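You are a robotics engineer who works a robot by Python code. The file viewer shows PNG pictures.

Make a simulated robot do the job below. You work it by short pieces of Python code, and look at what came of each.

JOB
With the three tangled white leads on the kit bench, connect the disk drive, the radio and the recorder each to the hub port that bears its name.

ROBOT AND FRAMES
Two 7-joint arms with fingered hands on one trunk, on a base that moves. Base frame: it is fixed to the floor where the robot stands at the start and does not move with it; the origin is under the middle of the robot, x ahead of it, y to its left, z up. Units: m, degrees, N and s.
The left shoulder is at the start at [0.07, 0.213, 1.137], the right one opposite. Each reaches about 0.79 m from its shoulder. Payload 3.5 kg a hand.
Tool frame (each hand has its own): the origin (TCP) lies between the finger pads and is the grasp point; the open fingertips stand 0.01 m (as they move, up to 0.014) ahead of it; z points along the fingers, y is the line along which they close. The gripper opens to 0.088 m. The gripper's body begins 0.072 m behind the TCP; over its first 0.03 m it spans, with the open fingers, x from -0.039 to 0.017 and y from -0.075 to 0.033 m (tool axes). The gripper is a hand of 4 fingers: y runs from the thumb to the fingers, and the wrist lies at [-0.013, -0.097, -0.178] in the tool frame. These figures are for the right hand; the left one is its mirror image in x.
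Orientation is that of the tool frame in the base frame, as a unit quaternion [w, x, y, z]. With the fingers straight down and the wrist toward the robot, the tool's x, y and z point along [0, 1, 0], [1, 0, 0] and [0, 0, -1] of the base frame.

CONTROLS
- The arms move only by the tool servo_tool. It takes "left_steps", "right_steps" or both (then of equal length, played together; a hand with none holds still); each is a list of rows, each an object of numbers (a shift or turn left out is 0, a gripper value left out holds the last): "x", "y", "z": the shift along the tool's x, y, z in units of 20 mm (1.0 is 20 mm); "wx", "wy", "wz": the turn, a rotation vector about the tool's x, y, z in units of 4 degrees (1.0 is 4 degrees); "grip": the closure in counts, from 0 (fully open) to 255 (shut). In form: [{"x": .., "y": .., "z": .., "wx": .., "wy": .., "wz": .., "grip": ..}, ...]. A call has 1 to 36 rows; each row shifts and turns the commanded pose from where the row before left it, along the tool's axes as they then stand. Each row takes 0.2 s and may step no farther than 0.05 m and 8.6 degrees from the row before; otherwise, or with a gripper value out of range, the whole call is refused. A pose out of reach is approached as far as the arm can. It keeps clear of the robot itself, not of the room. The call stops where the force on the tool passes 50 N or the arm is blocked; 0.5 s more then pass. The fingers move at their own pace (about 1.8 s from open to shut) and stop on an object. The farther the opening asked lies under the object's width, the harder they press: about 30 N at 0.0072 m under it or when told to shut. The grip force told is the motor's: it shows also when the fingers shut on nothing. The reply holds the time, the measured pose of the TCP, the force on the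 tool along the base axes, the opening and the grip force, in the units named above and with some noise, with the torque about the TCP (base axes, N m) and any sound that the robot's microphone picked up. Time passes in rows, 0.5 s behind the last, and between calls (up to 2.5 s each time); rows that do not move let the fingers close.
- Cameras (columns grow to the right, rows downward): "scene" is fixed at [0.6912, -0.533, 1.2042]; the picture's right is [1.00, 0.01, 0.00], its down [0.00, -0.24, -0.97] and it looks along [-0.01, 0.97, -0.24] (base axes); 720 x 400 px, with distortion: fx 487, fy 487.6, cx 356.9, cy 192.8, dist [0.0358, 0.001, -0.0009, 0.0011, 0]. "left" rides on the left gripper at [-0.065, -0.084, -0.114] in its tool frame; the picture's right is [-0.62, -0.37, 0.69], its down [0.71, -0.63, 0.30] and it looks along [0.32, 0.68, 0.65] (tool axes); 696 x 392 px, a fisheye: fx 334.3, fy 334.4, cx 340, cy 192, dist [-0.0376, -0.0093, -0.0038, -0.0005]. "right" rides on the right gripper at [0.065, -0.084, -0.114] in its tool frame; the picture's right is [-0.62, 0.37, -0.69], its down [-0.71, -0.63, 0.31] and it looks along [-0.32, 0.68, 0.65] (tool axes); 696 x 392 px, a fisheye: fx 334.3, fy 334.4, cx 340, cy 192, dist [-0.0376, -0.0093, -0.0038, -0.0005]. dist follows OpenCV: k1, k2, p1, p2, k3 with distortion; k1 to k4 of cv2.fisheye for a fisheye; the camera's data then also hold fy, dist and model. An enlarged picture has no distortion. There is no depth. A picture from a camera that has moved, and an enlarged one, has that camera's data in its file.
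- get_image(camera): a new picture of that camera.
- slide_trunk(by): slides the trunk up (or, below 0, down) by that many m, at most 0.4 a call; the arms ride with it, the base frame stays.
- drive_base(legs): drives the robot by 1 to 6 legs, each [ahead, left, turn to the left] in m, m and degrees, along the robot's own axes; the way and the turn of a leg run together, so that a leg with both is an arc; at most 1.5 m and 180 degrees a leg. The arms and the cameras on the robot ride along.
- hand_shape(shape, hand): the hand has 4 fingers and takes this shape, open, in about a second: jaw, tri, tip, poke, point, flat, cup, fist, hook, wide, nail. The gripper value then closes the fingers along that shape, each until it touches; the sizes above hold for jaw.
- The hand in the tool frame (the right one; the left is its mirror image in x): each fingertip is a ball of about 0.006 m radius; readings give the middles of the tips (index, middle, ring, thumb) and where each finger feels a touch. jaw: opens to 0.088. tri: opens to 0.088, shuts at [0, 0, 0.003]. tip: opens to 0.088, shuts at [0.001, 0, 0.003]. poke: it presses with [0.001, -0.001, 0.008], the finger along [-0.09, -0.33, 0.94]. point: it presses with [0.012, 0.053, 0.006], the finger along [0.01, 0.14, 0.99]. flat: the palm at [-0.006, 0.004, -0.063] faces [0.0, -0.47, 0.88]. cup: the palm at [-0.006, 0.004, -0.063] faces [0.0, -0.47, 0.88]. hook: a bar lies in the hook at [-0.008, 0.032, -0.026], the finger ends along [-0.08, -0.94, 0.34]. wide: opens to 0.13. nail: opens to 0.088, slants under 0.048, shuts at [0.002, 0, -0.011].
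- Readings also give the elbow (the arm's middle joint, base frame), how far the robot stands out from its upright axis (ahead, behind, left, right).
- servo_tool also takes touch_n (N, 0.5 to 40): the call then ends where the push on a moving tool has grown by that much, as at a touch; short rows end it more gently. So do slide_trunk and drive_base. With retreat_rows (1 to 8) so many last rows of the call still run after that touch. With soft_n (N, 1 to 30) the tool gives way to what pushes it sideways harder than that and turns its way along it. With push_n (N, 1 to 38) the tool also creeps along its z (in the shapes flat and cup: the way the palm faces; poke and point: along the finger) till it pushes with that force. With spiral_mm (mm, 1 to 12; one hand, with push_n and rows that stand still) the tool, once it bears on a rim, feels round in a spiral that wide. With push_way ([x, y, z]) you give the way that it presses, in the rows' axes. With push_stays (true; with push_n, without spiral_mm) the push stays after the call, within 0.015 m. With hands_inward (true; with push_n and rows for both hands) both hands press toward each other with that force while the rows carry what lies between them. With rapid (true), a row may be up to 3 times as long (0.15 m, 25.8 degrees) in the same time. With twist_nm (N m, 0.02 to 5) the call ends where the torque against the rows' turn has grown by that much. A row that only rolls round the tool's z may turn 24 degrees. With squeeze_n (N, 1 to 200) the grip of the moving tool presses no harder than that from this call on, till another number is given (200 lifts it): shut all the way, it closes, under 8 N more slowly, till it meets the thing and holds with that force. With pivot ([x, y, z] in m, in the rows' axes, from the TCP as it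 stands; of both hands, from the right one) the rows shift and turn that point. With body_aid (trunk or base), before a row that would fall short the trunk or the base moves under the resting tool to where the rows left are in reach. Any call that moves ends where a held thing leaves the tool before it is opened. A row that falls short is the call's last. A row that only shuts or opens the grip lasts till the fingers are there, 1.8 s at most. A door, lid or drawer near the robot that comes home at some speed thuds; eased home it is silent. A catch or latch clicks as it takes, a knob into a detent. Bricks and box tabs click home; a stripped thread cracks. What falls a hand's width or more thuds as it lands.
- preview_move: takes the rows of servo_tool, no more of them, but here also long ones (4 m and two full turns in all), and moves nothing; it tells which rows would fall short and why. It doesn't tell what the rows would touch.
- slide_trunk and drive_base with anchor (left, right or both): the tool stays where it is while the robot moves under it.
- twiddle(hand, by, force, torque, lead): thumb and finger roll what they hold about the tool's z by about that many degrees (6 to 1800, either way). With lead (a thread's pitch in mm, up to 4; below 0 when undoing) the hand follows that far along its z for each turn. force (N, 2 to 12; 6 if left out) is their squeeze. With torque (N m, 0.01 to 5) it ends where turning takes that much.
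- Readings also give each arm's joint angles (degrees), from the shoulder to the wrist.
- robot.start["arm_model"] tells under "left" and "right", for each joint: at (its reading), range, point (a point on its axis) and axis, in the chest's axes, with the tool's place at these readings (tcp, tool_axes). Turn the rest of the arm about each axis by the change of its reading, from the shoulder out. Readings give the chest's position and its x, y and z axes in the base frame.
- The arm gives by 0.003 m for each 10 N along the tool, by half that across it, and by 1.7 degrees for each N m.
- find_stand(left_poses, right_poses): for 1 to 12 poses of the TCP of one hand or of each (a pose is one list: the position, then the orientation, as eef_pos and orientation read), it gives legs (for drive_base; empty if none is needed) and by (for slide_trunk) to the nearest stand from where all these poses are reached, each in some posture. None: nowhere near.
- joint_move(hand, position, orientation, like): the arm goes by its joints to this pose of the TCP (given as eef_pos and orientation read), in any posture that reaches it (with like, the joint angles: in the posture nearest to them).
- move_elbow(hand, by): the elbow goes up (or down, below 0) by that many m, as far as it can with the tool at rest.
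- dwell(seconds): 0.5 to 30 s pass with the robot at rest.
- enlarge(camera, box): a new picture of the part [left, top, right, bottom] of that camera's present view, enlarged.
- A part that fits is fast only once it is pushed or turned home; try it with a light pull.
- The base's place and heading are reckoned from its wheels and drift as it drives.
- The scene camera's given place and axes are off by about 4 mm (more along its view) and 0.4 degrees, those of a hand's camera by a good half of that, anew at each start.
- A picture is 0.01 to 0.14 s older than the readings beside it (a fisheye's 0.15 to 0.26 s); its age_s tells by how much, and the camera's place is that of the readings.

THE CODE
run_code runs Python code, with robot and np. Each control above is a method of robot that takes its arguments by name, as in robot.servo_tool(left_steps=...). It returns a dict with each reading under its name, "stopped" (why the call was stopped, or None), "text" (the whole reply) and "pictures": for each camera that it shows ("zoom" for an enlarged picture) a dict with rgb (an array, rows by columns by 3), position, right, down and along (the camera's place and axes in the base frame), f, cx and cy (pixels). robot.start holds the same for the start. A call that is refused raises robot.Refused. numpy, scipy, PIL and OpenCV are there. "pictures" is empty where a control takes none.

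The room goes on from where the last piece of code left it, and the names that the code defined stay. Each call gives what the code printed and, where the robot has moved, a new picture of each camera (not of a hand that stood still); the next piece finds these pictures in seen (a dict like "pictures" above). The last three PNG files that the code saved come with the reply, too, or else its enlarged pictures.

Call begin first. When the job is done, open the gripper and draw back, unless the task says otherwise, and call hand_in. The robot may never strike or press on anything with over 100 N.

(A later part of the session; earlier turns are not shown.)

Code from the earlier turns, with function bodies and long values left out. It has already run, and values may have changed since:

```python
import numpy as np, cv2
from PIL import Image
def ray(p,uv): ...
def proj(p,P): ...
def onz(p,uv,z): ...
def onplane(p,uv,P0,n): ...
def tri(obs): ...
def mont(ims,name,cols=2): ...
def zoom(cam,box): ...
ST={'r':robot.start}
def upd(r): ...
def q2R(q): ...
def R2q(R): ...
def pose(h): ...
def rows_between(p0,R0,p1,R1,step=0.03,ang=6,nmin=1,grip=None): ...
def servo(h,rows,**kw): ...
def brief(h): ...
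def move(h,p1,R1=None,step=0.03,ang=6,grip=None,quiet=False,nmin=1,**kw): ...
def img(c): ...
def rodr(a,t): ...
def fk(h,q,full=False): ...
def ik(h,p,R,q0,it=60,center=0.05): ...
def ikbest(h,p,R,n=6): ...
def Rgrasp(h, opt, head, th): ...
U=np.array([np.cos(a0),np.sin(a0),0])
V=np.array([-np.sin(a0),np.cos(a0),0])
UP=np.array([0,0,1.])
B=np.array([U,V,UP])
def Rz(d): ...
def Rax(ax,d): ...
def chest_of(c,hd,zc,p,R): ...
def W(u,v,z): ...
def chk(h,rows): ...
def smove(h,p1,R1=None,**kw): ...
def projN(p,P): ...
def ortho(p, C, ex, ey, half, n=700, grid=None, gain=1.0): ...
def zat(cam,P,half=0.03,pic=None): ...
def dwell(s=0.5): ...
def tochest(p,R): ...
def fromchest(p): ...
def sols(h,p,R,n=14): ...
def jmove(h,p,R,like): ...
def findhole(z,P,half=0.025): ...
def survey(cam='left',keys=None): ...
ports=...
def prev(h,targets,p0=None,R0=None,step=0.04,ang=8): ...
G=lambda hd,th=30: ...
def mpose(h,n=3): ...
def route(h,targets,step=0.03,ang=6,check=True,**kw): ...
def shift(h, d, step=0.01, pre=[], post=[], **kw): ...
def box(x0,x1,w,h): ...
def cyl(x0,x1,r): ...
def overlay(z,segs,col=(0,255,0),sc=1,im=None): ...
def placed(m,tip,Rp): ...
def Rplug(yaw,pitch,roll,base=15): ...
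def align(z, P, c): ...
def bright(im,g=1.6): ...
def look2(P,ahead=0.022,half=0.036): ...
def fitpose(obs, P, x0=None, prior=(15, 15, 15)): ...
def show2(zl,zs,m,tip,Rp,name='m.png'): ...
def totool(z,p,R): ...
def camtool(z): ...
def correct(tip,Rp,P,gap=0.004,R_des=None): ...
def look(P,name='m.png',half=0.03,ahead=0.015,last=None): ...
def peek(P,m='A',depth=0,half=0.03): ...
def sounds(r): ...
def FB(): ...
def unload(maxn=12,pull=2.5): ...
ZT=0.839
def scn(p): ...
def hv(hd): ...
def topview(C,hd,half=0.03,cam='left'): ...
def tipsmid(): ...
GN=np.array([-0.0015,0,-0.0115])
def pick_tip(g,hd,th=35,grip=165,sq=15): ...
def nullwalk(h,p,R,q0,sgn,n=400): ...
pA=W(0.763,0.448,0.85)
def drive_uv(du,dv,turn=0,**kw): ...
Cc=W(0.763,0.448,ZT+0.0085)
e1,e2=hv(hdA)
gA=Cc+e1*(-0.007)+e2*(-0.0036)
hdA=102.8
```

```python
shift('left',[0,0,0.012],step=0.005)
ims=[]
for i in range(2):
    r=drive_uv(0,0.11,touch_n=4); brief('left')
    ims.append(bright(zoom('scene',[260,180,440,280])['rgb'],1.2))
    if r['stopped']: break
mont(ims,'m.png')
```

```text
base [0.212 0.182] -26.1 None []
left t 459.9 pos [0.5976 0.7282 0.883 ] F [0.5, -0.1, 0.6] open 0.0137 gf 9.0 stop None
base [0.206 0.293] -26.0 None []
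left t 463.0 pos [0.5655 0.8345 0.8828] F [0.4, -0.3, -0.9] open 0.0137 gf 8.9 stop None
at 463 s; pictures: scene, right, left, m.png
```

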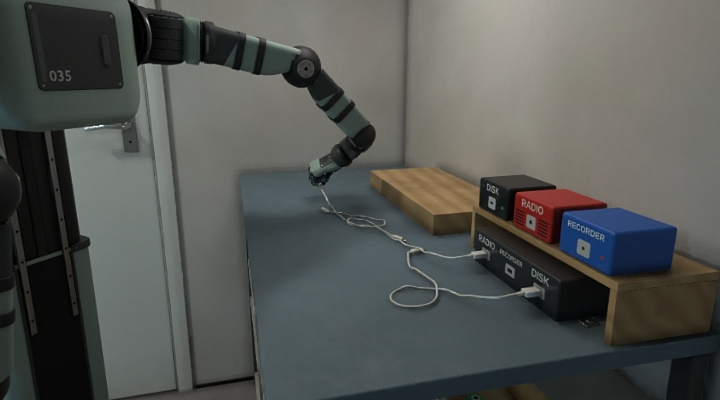

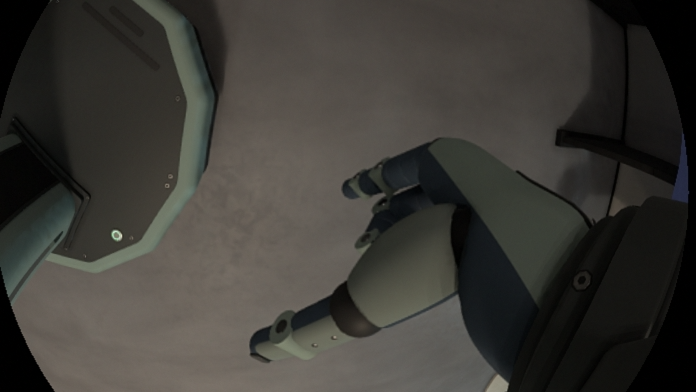

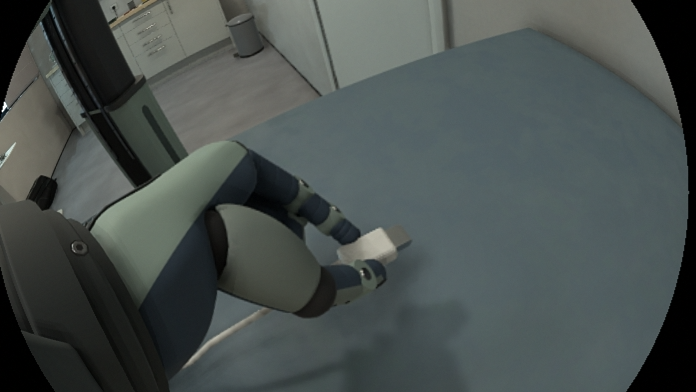

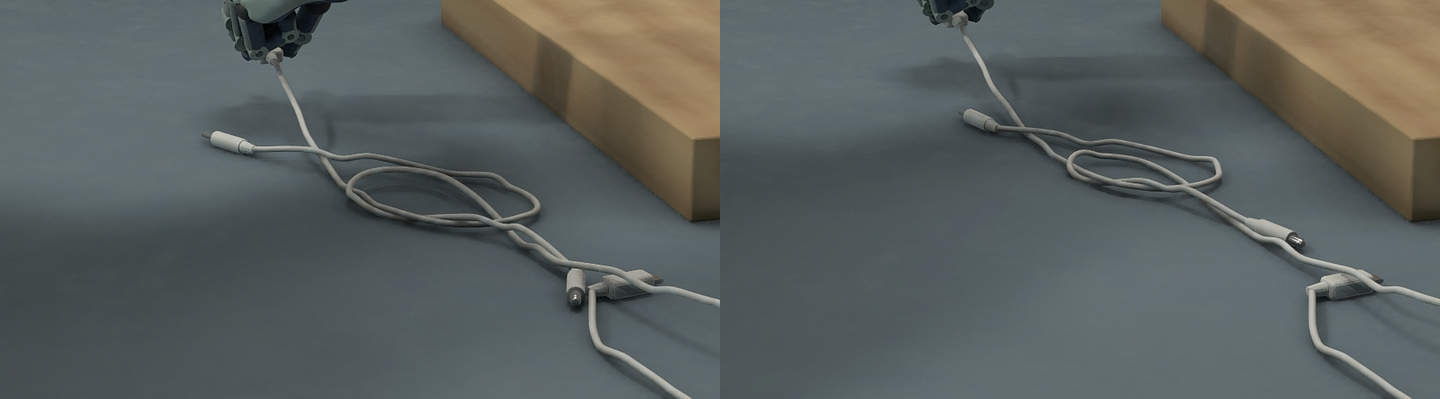

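```python
ims=[]
for i in range(2):
    r=drive_uv(0.002,0.08,touch_n=3); brief('left')
    ims.append(bright(zoom('scene',[290,175,430,260])['rgb'],1.3))
    if r['stopped']: break
mont(ims,'m.png')
```

```text
base [0.207 0.371] -26.2 None []
left t 467.9 pos [0.5495 0.9101 0.8836] F [0.4, -0.3, -1.0] open 0.0136 gf 9.4 stop None
base [0.21  0.451] -26.4 None []
left t 470.5 pos [0.5315 0.9918 0.8826] F [0.8, -0.1, -0.2] open 0.0131 gf 8.8 stop None
at 471 s; pictures: scene, right, left, m.png
```

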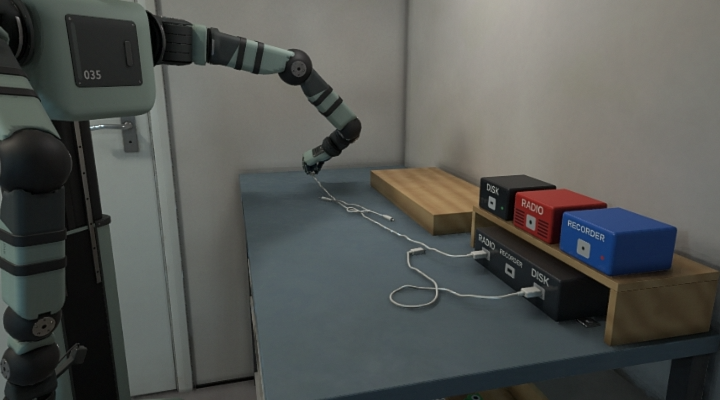

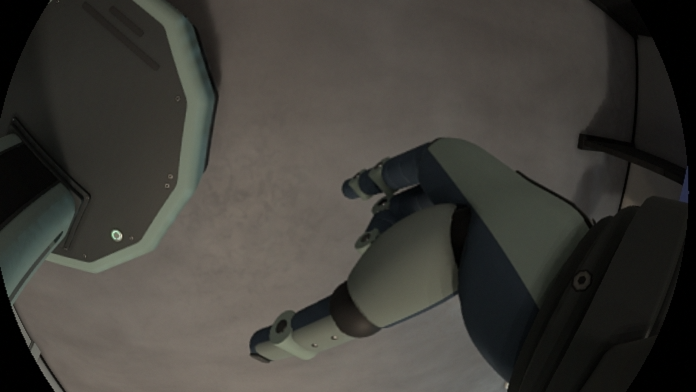

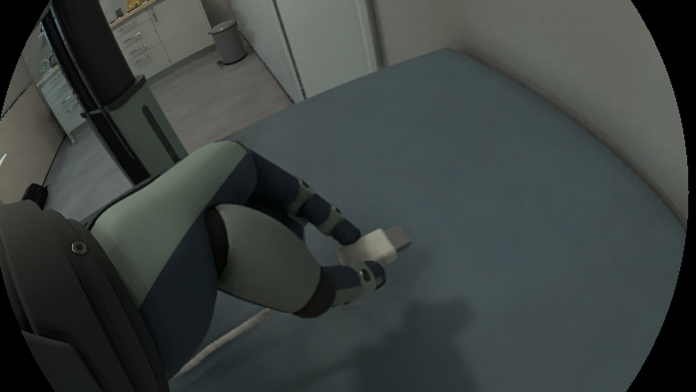

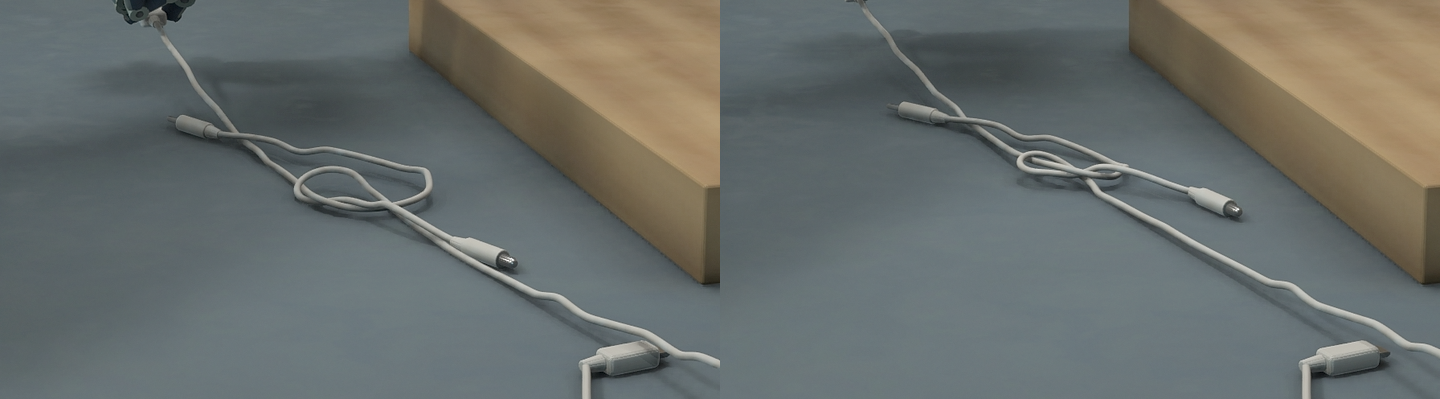

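```python
z=zoom('scene',[318,190,398,230]); dwell(1.0); brief('left')
im=bright(z['rgb'],1.3)
mont([cv2.resize(im,None,fx=1.9,fy=1.9,interpolation=cv2.INTER_CUBIC)],'m.png',cols=1)
for uv in [(325,197),(388,218),(352,209)]: print(B@onz(scn(seen['scene']),uv,ZT+0.004))
```

```text
left t 474.7 pos [0.5312 0.9918 0.8827] F [-0.2, -0.9, -0.4] open 0.0131 gf 9.2 stop None
[0.7716 0.6388 0.843 ]
[0.8846 0.3996 0.843 ]
[0.8175 0.4991 0.843 ]
at 475 s; pictures: scene, m.png
```

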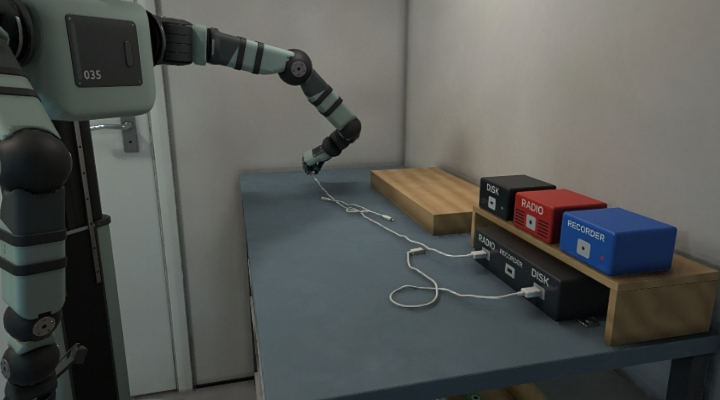

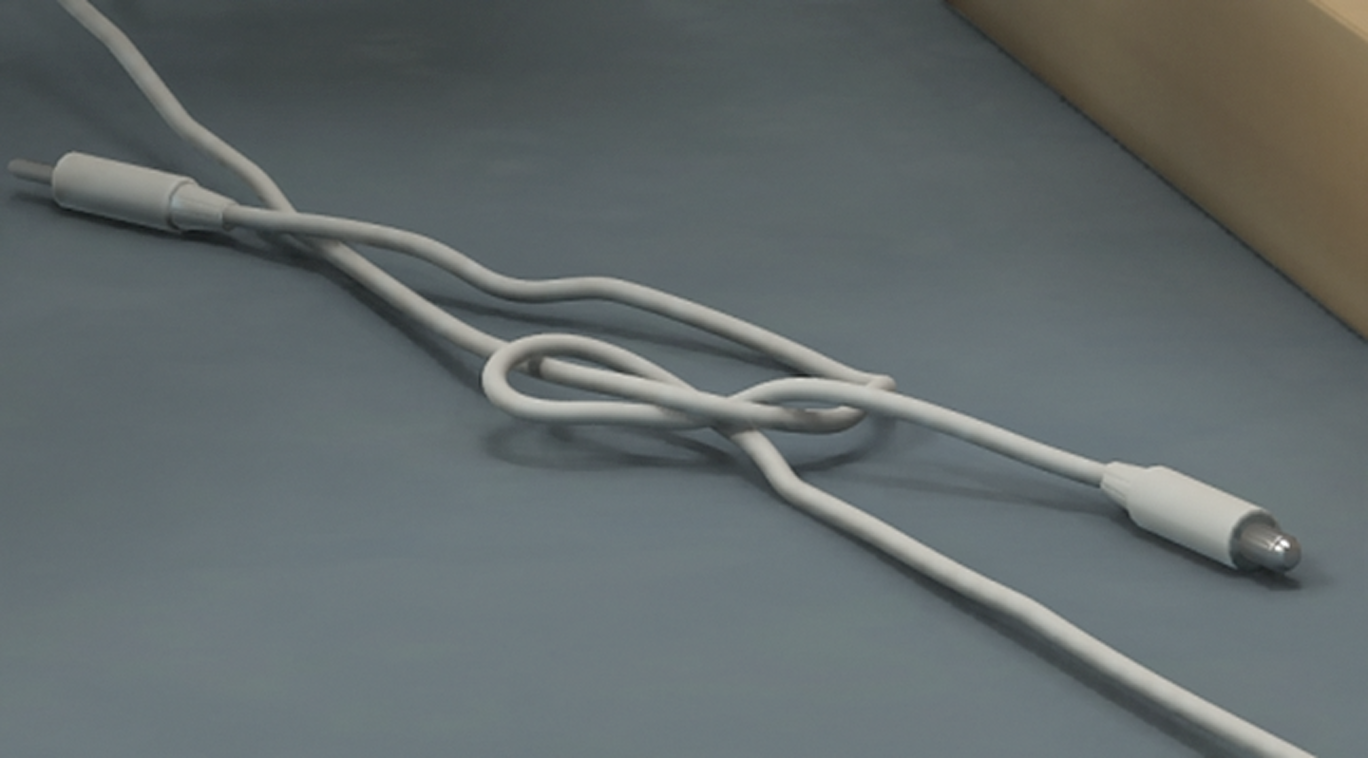

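```python
r=ST['r']; print('elbow',B@np.array(r['left_elbow']),'tcp',B@np.array(r['left_eef_pos']),r['stands out'])
L=img('left'); print('far corner',B@onz(L,(449,48),ZT),B@onz(L,(340,86),ZT))
ims=[]
for i in range(2):
    r=drive_uv(0.0,0.05,touch_n=2.5); dwell(1.0); brief('left')
    ims.append(bright(zoom('scene',[305,180,405,235])['rgb'],1.3))
    if r['stopped'] or np.linalg.norm(FB())>2: break
mont(ims,'m.png')
```

```text
elbow [0.6927 0.6045 1.204 ] tcp [0.7698 0.8205 0.8827] [0.421, 0.265, 0.709, 0.336]
far corner [0.5535 1.0515 0.839 ] [0.5502 0.9031 0.839 ]
base [0.213 0.504] -26.4 None []
left t 479.6 pos [0.5162 1.0379 0.883 ] F [0.4, -1.7, -0.5] open 0.0143 gf 9.2 stop None
base [0.207 0.554] -25.8 None []
left t 483.1 pos [0.5042 1.0858 0.8824] F [0.2, -0.2, 0.1] open 0.0142 gf 9.1 stop None
at 483 s; pictures: scene, right, left, m.png
```

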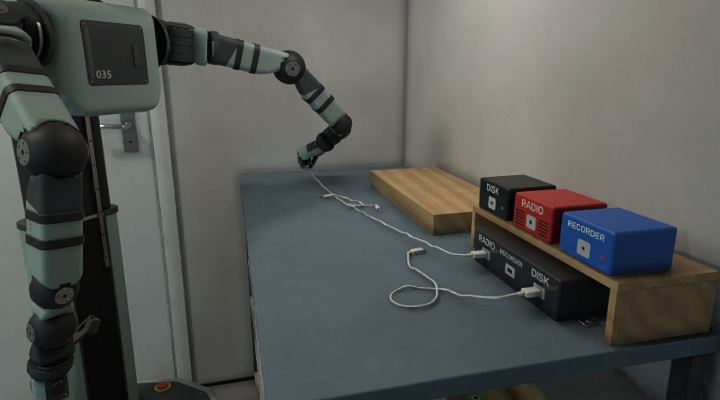

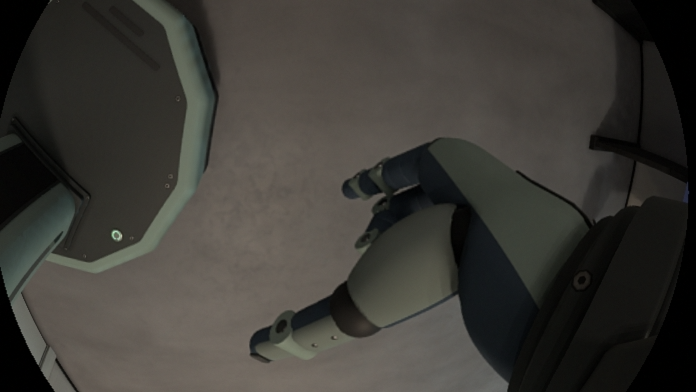

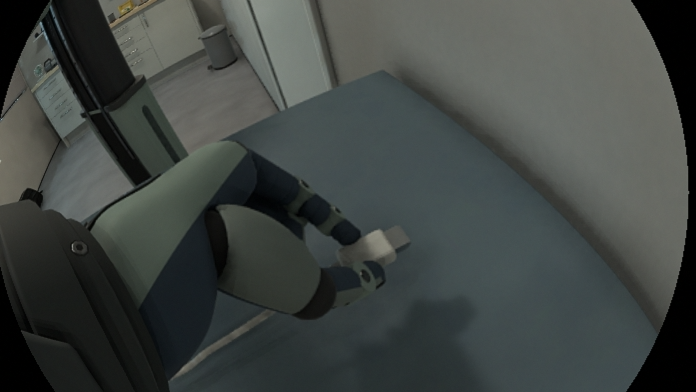

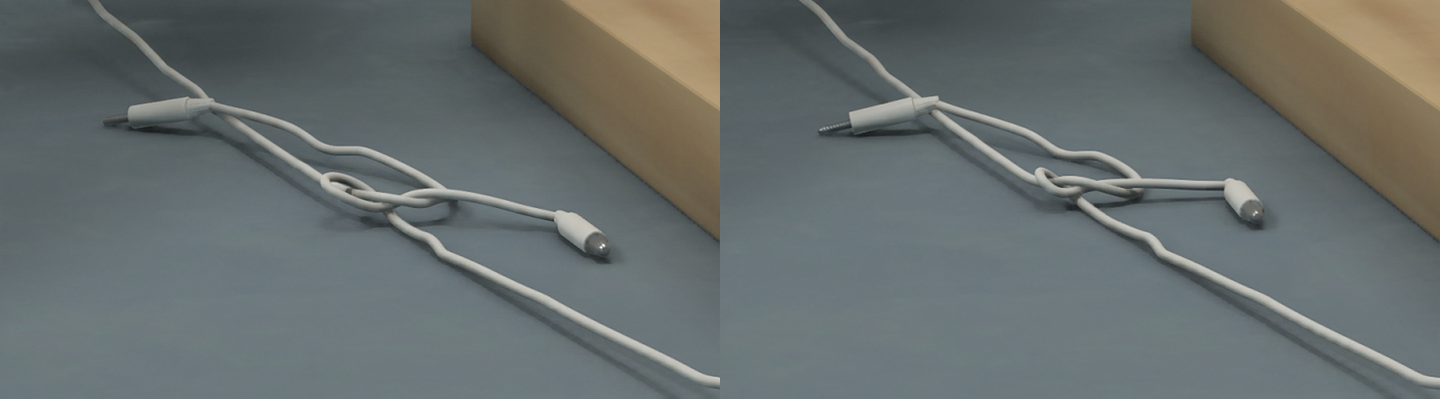

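```python
drive_uv(0.0,-0.08,touch_n=4)
p,R=pose('left'); print(B@p)
route('left',[(W(0.79,0.81,0.872),G(75,35)),(W(0.81,0.79,0.866),G(45,35))],step=0.012,ang=4)
def setdown(grip=160,drop=0.02):
    r=shift('left',[0,0,-drop],step=0.0008,touch_n=2.5); brief('left')
    shift('left',[0,0,0.0006])
    servo('left',[{'grip':grip}]); shift('left',[0,0,0.05],step=0.01)
setdown(drop=0.022)
drive_uv(0.0,-0.2)
route('left',[(W(0.78,0.42,0.99),G(60,20))])
L=img('left'); zt=zat('left',W(0.81,0.54,ZT),0.13,L)
mont([bright(ortho(L,W(0.80,0.58,ZT+0.003),-V,U,0.24,grid=0.05),1.2),bright(zt['rgb'],1.2)],'m.png')
```

```text
base [0.209 0.471] -26.4 None []
[0.7682 0.8357 0.8831]
[4, 8] every row is in reach
left t 493.1 pos [0.5773 0.9731 0.8657] F [0.0, 0.5, 0.4] open 0.0142 gf 8.9 stop None
  err [-0.6  0.4 -0.3] 0.44 [100.2, 46.0, -3.2, 89.4, 51.7, 4.4, 125.6]
left t 497.8 pos [0.5791 0.9726 0.8502] F [0.1, 0.6, -0.1] open 0.0149 gf 9.3 stop stopped in row 21 (left hand): the force on the tool changed by as much as was asked; the commanded pose now lies on the row's line, as far along as the tool got
base [0.216 0.267] -26.4 None []
[5] every row is in reach
left t 508.0 pos [0.6428 0.6077 0.9878] F [0.5, -0.5, 0.2] open 0.0336 gf 0.1 stop None
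  err [-1.9  0.1 -2.2] 0.37 [125.0, 33.2, 4.4, 98.2, 68.5, -33.2, 126.8]
at 508 s; pictures: scene, right, left, m.png
```

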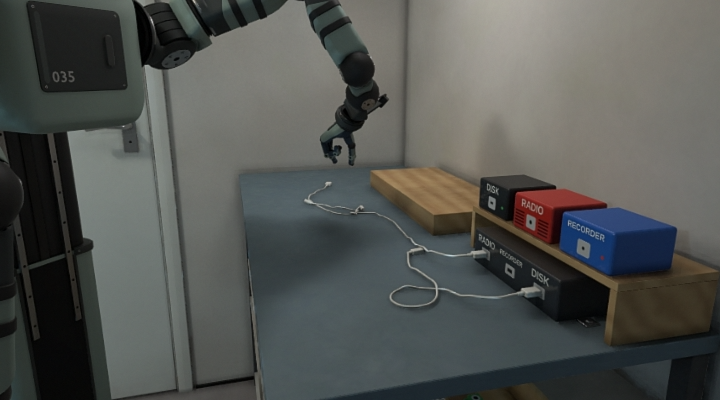

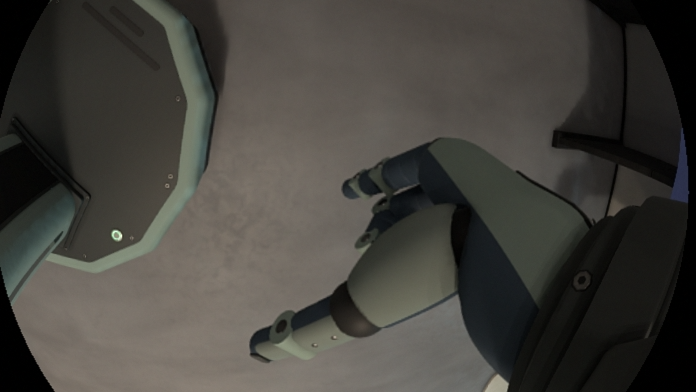

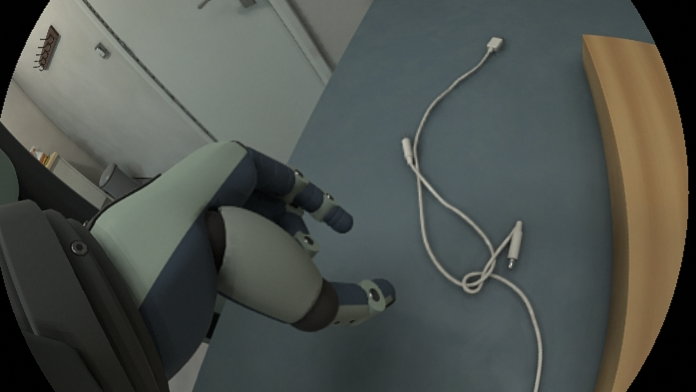

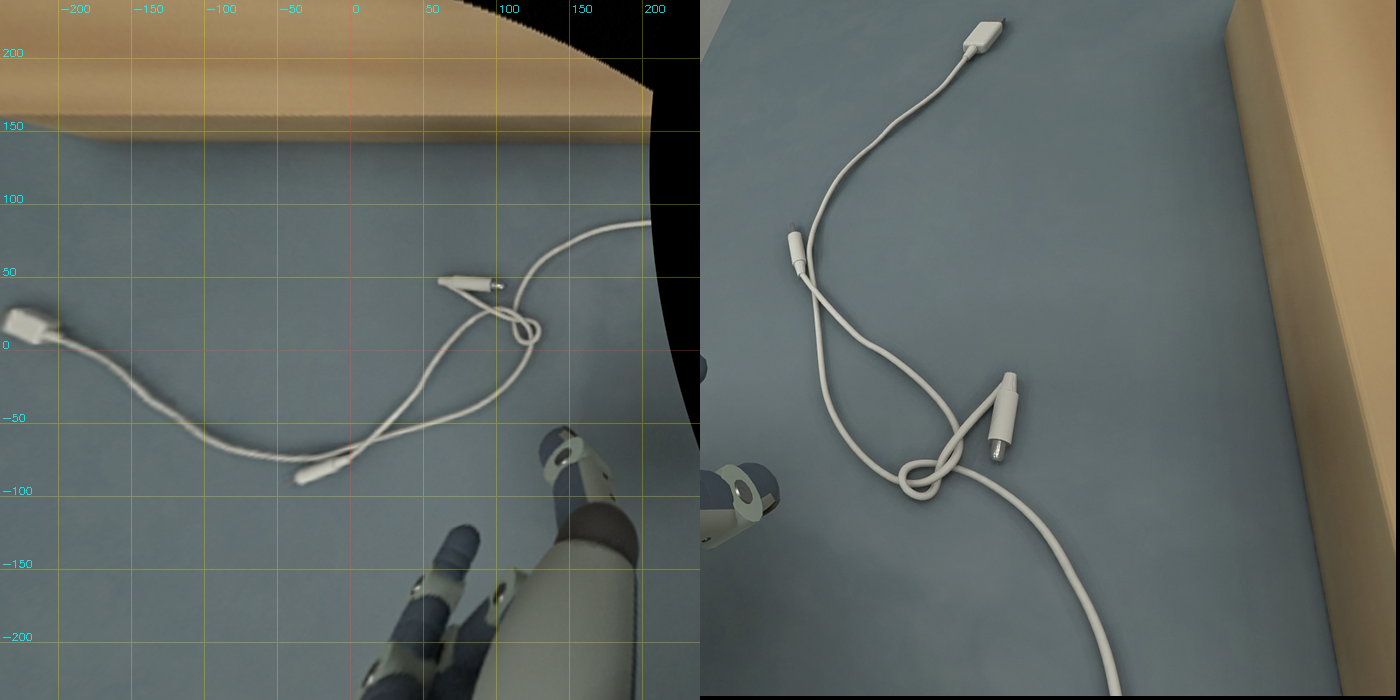

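```python
z=zat('left',W(0.825,0.475,ZT+0.004),0.04,L); zs=zat('scene',W(0.825,0.475,ZT+0.012),0.07)
mont([bright(ortho(z,W(0.825,0.475,ZT+0.005),-V,U,0.05,grid=0.01),1.3),bright(z['rgb'],1.3),bright(zs['rgb'],1.3)],'m.png')
```

```text
at 511 s; pictures: m.png
```

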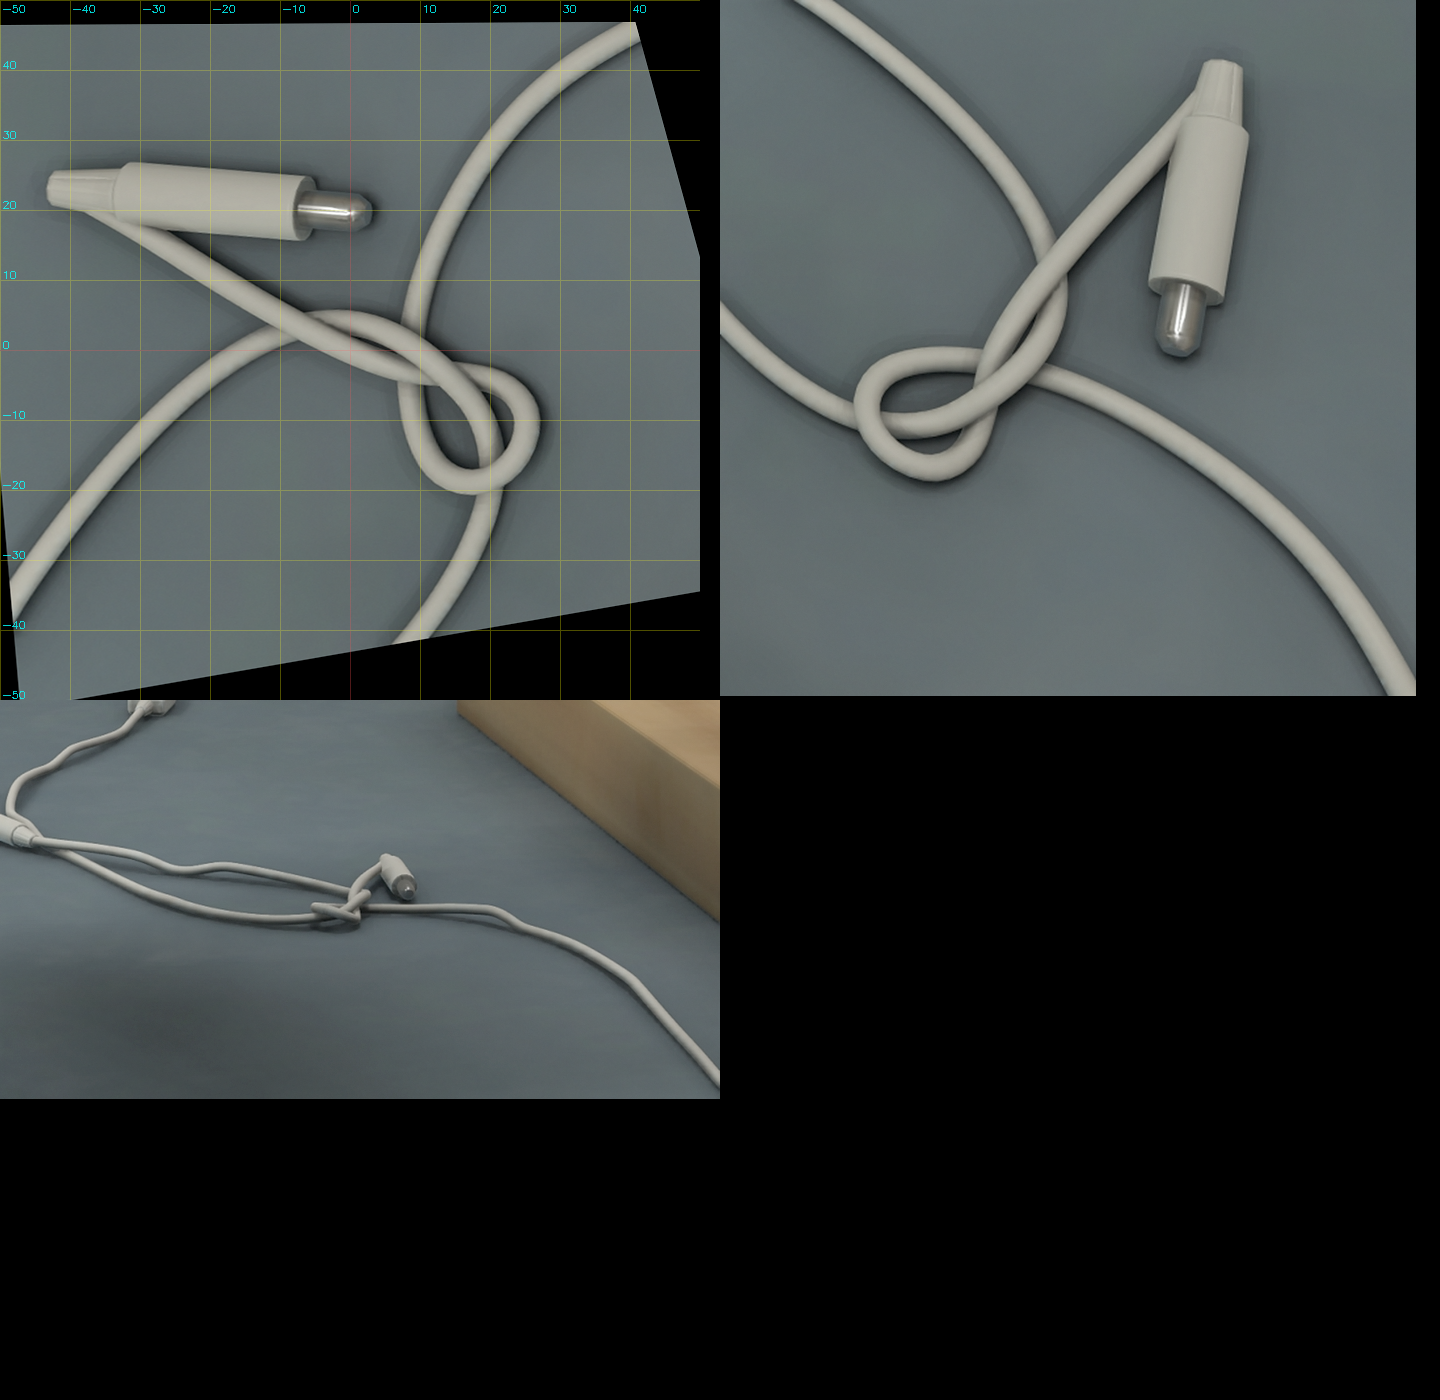

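```python
for (cu,cv,hd) in [(0.22,-0.13,-26),(0.24,-0.13,-26),(0.24,-0.25,-26),(0.24,-0.25,-35),(0.24,-0.32,-26)]:
  for zc in (1.12,1.2,1.26):
    o=[]
    for k in ('dDISK','dRADIO','dREC'):
        mg,q=ikbest('left',*chest_of(W(cu,cv,0),hd,zc,ports[k]-U*0.008-UP*0.011,G(15,12)),n=3); o.append((round(mg),round(q[3])))
    mg,q=ikbest('left',*chest_of(W(cu,cv,0),hd,zc,W(0.87,0.17,0.835),G(25,12)),n=3); o.append((round(mg),round(q[3])))
    print((cu,cv,hd,zc),o)
```

```text
(0.22, -0.13, -26, 1.12) [(50, 59), (40, 53), (30, 32), (47, 92)]
(0.22, -0.13, -26, 1.2) [(51, 59), (42, 48), (25, 27), (55, 83)]
(0.22, -0.13, -26, 1.26) [(49, 51), (42, 45), (0, 11), (59, 73)]
(0.24, -0.13, -26, 1.12) [(46, 68), (39, 62), (28, 41), (45, 97)]
(0.24, -0.13, -26, 1.2) [(48, 68), (41, 58), (30, 36), (54, 89)]
(0.24, -0.13, -26, 1.26) [(52, 61), (41, 51), (28, 30), (59, 79)]
(0.24, -0.25, -26, 1.12) [(50, 63), (46, 68), (39, 62), (55, 86)]
(0.24, -0.25, -26, 1.2) [(57, 59), (48, 68), (41, 58), (66, 78)]
(0.24, -0.25, -26, 1.26) [(50, 52), (52, 62), (41, 50), (65, 67)]
(0.24, -0.25, -35, 1.12) [(46, 65), (47, 77), (45, 72), (49, 86)]
(0.24, -0.25, -35, 1.2) [(56, 62), (55, 73), (46, 72), (54, 77)]
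(0.24, -0.25, -35, 1.26) [(53, 55), (61, 68), (50, 66), (54, 65)]
(0.24, -0.32, -26, 1.12) [(49, 51), (50, 68), (45, 67), (56, 75)]
(0.24, -0.32, -26, 1.2) [(45, 47), (55, 65), (44, 63), (63, 65)]
(0.24, -0.32, -26, 1.26) [(36, 38), (57, 59), (46, 61), (51, 53)]
at 511 s; pictures: none, as the robot has not moved
```

```python
route('left',[(W(0.80,0.50,1.03),G(30,20))])
drive_uv(0.008,-0.50)
r=upd(robot.slide_trunk(by=-0.06)); brief('left')
Cc=W(0.868,0.171,ZT+0.007); hdC=25
route('left',[(W(0.82,0.10,0.95),G(25,20)),(Cc-hv(hdC)[0]*0.035+UP*0.06,G(hdC,20))])
Image.fromarray(topview(Cc,hdC,0.04)).save('o.png')
```

```text
[4] every row is in reach
left t 515.6 pos [0.6449 0.6881 1.0296] F [0.2, -0.4, 0.3] open 0.0336 gf 0.1 stop None
  err [ 1.6 -1.9 -0.4] 0.73 [145.6, 38.1, -14.2, 114.6, 62.8, -7.4, 101.7]
base [ 0.238 -0.227] -26.2 None []
left t 520.6 pos [0.7921 0.2204 0.9697] F [-0.4, -0.3, 0.4] open 0.0336 gf 0.1 stop None
[3, 5] every row is in reach
left t 524.0 pos [0.7596 0.3749 0.9074] F [-0.2, -0.1, -0.3] open 0.0336 gf 0.1 stop None
  err [-2.8 -0.1  1.4] 0.29 [150.0, 53.4, -42.6, 102.7, 41.1, 9.5, 78.4]
at 524 s; pictures: scene, right, left, o.png
```

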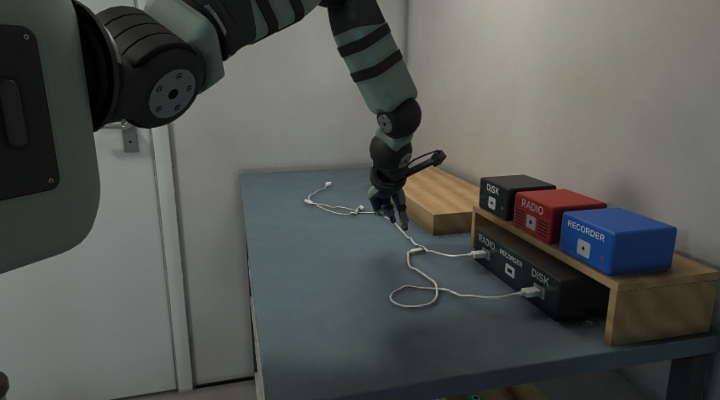

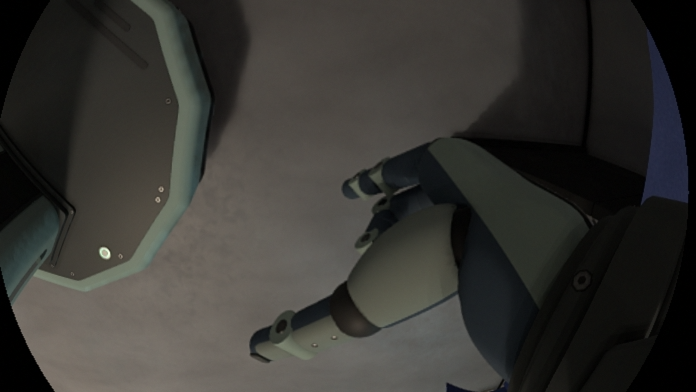

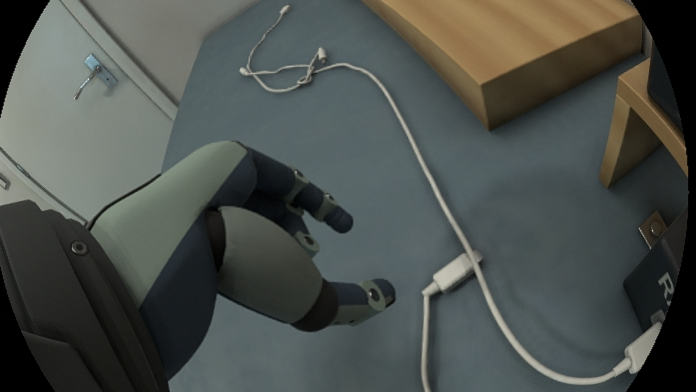

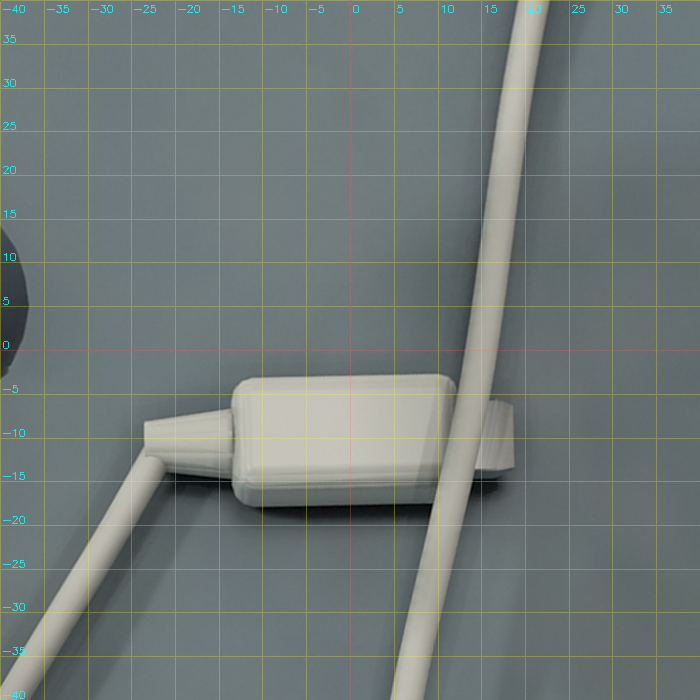

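```python
def pick_nail(g,hd,th=22,grip=185,back=0.0,sq=5):
    R=G(hd,th)
    route('left',[(np.array([g[0],g[1],0.89]),R)],step=0.015)
    if ST['r']['left_shape']!='nail': upd(robot.hand_shape(shape='nail',hand='left'))
    servo('left',[{'grip':grip}])
    t=np.array([g[0],g[1],ZT+0.022])-R@GN
    route('left',[(t,R)],step=0.015)
    p,_=pose('left'); shift('left',[t[0]-p[0],t[1]-p[1],-0.005])
    r=shift('left',[0,0,-0.018],step=0.0008,touch_n=3); brief('left')
    k1=[bright(zat('left',g,0.035)['rgb'],1.3)]
    d=R.T@np.array([0,0,-1.])
    r=servo('left',[{'grip':255}],squeeze_n=sq,push_n=3,push_way=[float(x) for x in d]); brief('left')
    if back: shift('left',-hv(hd)[0]*back+UP*0.004,step=0.004)
    shift('left',[0,0,0.02],step=0.007); dwell(); brief('left'); print(ST['r']['left_fingertips'],ST['r'].get('left_touch'))
    g2=g+UP*0.022-hv(hd)[0]*back
    mont(k1+[bright(zat('left',g2,0.035)['rgb'],1.3)],'m.png')
e1,e2=hv(hdC); gC=Cc+e1*(-0.003)+e2*(-0.0088); hdC=26.3
pick_nail(gC,hdC,back=0.02)
```

```text
[1] every row is in reach
left t 529.3 pos [0.7981 0.3783 0.8888] F [0.8, 0.2, 0.9] open 0.0336 gf 0.0 stop None
  err [ 2.9 -2.3 -1.2] 0.16 [140.2, 57.3, -31.2, 92.6, 44.5, 7.7, 78.9]
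[1] every row is in reach
left t 534.9 pos [0.7969 0.3826 0.8501] F [0.2, 0.5, -0.1] open 0.0239 gf 0.0 stop None
  err [-0.9  0.7  0.3] 0.16 [129.9, 61.7, -23.1, 87.4, 43.6, 9.9, 78.8]
left t 539.7 pos [0.8001 0.3836 0.8356] F [0.2, 0.5, 3.0] open 0.0239 gf 0.0 stop stopped in row 17 (left hand): the force on the tool changed by as much as was asked; the commanded pose now lies on the row's line, as far along as the tool got
left t 541.4 pos [0.7996 0.3825 0.8359] F [0.5, -0.3, 1.9] open 0.0168 gf 0.1 stop None
left t 544.9 pos [0.7807 0.3732 0.86  ] F [1.0, 0.3, 0.5] open 0.0093 gf 3.0 stop None
[[-0.0033, 0.0095, -0.0105], [0.0072, -0.0021, -0.0454], [0.0214, -0.0049, -0.051], [-0.0021, -0.0123, -0.0112]] [[-0.004, 0.0046, -0.0111], None, None, [-0.002, -0.0088, -0.012]]
at 545 s; pictures: scene, left, m.png
```

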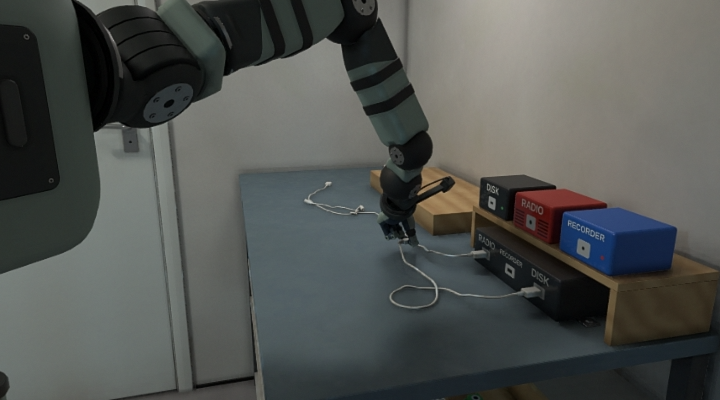

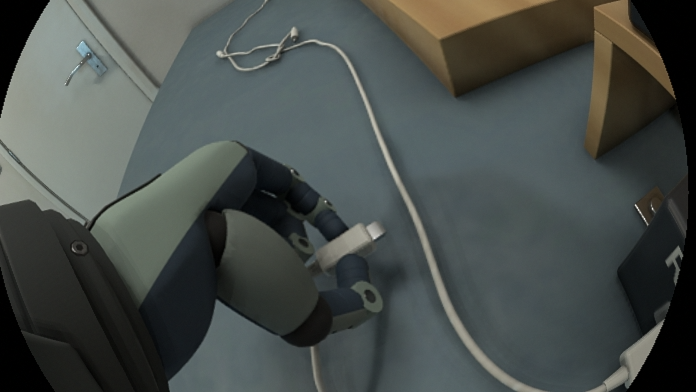

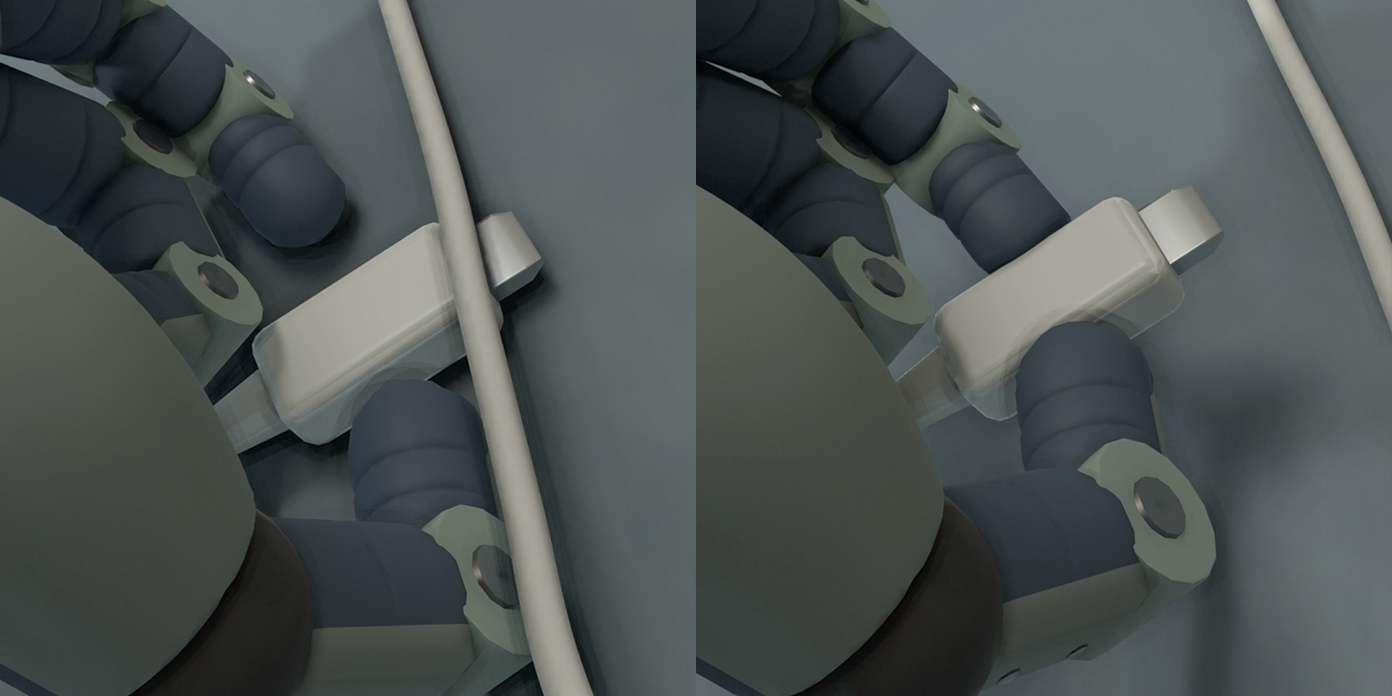

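```python
servo('left',[{'grip':255},{},{},{}],squeeze_n=15); brief('left')
P=ports['dDISK']-V*0.009
route('left',[(W(0.855,0.14,0.93),G(20,22)),(P-U*0.085-UP*0.010,G(15,22))],step=0.012,ang=4)
OB=[]
z=zat('left',P,0.035); c,info,_=findhole(z,P); print(c is not None and B@(c-P)*1000,info)
if c is not None: OB.append((z,proj(z,c)))
route('left',[(P-U*0.050-UP*0.010,G(15,22))],step=0.012,ang=4)
LK=look2(P,0.03,0.045)
if LK[0][1] is not None: OB.append((LK[0][0],proj(LK[0][0],LK[0][1])))
if len(OB)>1: X,res=tri(OB); print('port',B@X,res)
mont([bright(LK[0][0]['rgb']),bright(LK[1][0]['rgb'])],'m.png')
```

```text
left t 548.2 pos [0.7807 0.3732 0.86  ] F [-0.5, 0.1, -0.3] open 0.0083 gf 7.0 stop None
[2, 4] every row is in reach
left t 552.8 pos [0.8543 0.3368 0.9396] F [-0.4, -0.5, -0.6] open 0.0083 gf 7.1 stop None
  err [-1.1  1.5 -0.4] 0.37 [143.1, 47.4, -31.0, 94.9, 41.1, 4.0, 72.8]
[-0.      4.4767 -9.1152] {'hole': (np.float64(10.625), np.float64(4.375)), 'plate': (np.float64(27.125), np.float64(24.25)), 'off': (np.float64(0.6030300423020591), np.float64(-0.567205014457393))}
[1] every row is in reach
left t 555.8 pos [0.8898 0.3442 0.9387] F [-0.2, 0.7, 0.6] open 0.0083 gf 7.4 stop None
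  err [ 0.6 -0.2 -1.3] 0.35 [136.1, 48.0, -26.2, 85.0, 40.5, -0.6, 70.3]
left None None
scene [ 0.  11.7  8.2] {'hole': [10.0, 3.8], 'plate': [26.5, 22.8], 'off': [0.8, 0.1]}
at 557 s; pictures: scene, left, m.png
```

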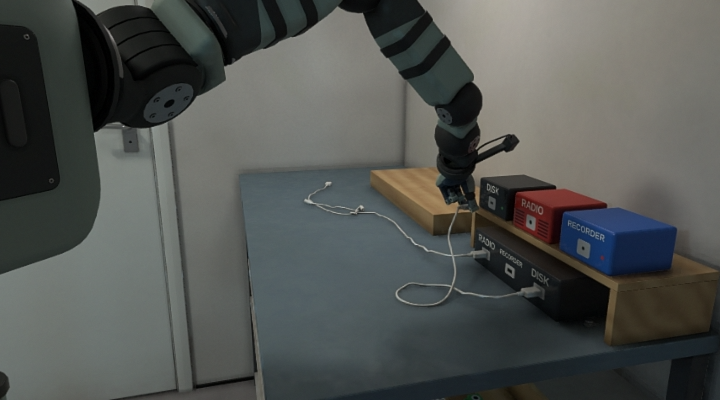

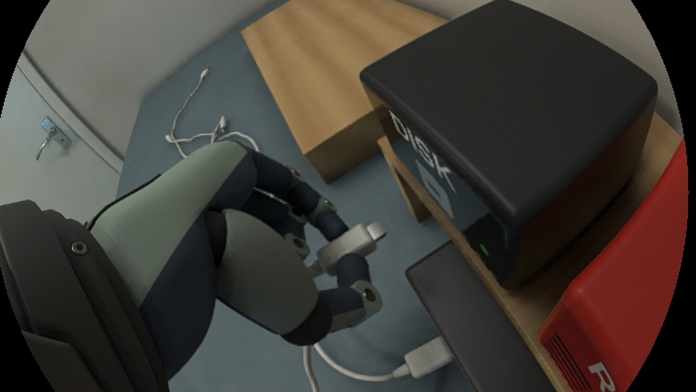

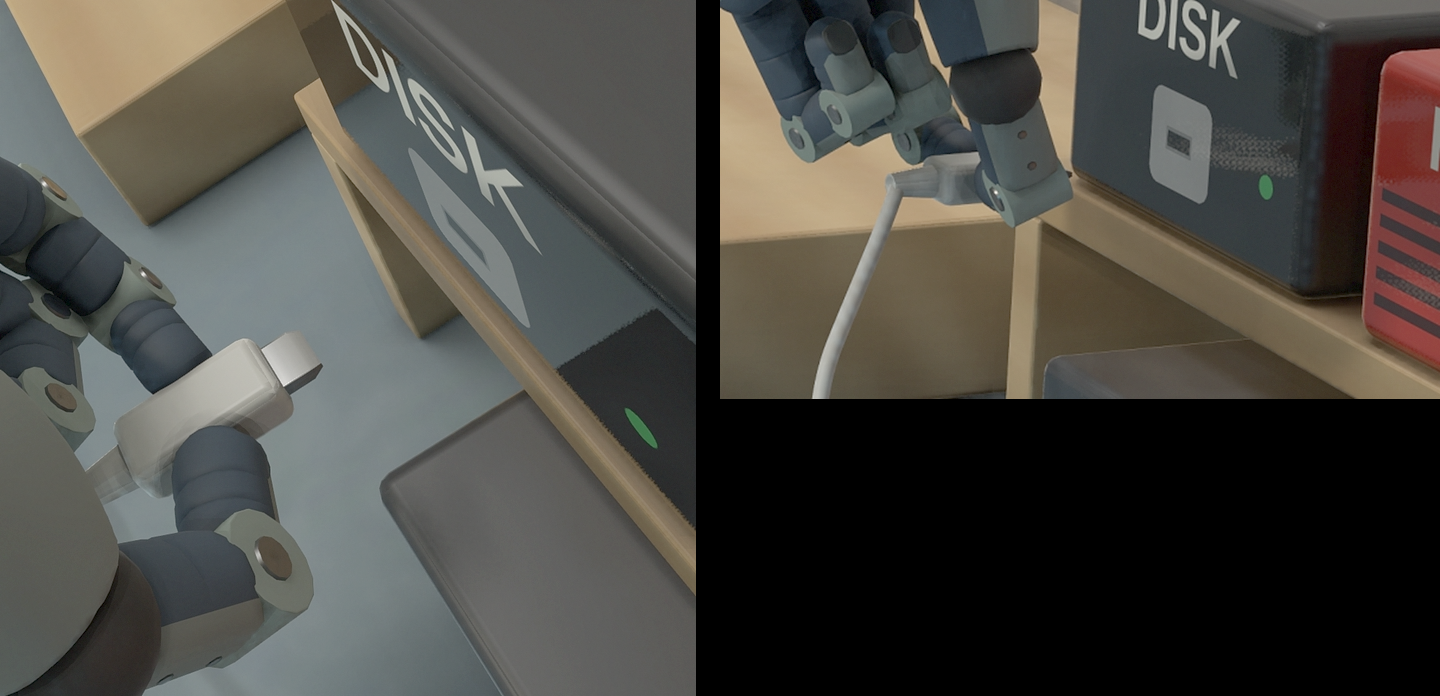

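```python
OB.append((LK[0][0],(469,238)))
X,res=tri(OB); print('port',B@X,res,[B@onz(z,uv,0.950) for z,uv in OB])
drift=np.mean([onz(z,uv,0.950) for z,uv in OB],0)-ports['dDISK']; print('drift',B@drift)
cs=LK[1][1]
P=ports['dDISK']+drift
def realign(z,zref,uv,P):
    c=onplane(zref,uv,P,U); return P-c
offs=[-realign(None,LK[0][0],(469,238),P),-realign(None,LK[1][0],proj(LK[1][0],cs),P)]
print([B@o*1000 for o in offs])
p,R=pose('left'); g=p+R@GN
zl=align(zat('left',g+U*0.006,0.02),P,P+offs[0]); zs=align(zat('scene',g+offs[1],0.028),P,P+offs[1])
mont([bright(zl['rgb']),bright(zs['rgb'])],'m.png')
```

```text
port [0.9928 0.1004 0.9513] [0.3, 0.3] [array([0.9933, 0.101 , 0.95  ]), array([0.9931, 0.1016, 0.95  ])]
drift [-0.0048 -0.0102  0.    ]
[array([ 0.    ,  0.6043, -0.403 ]), array([ 0.    ,  4.696 , 10.7507])]
at 559 s; pictures: m.png
```

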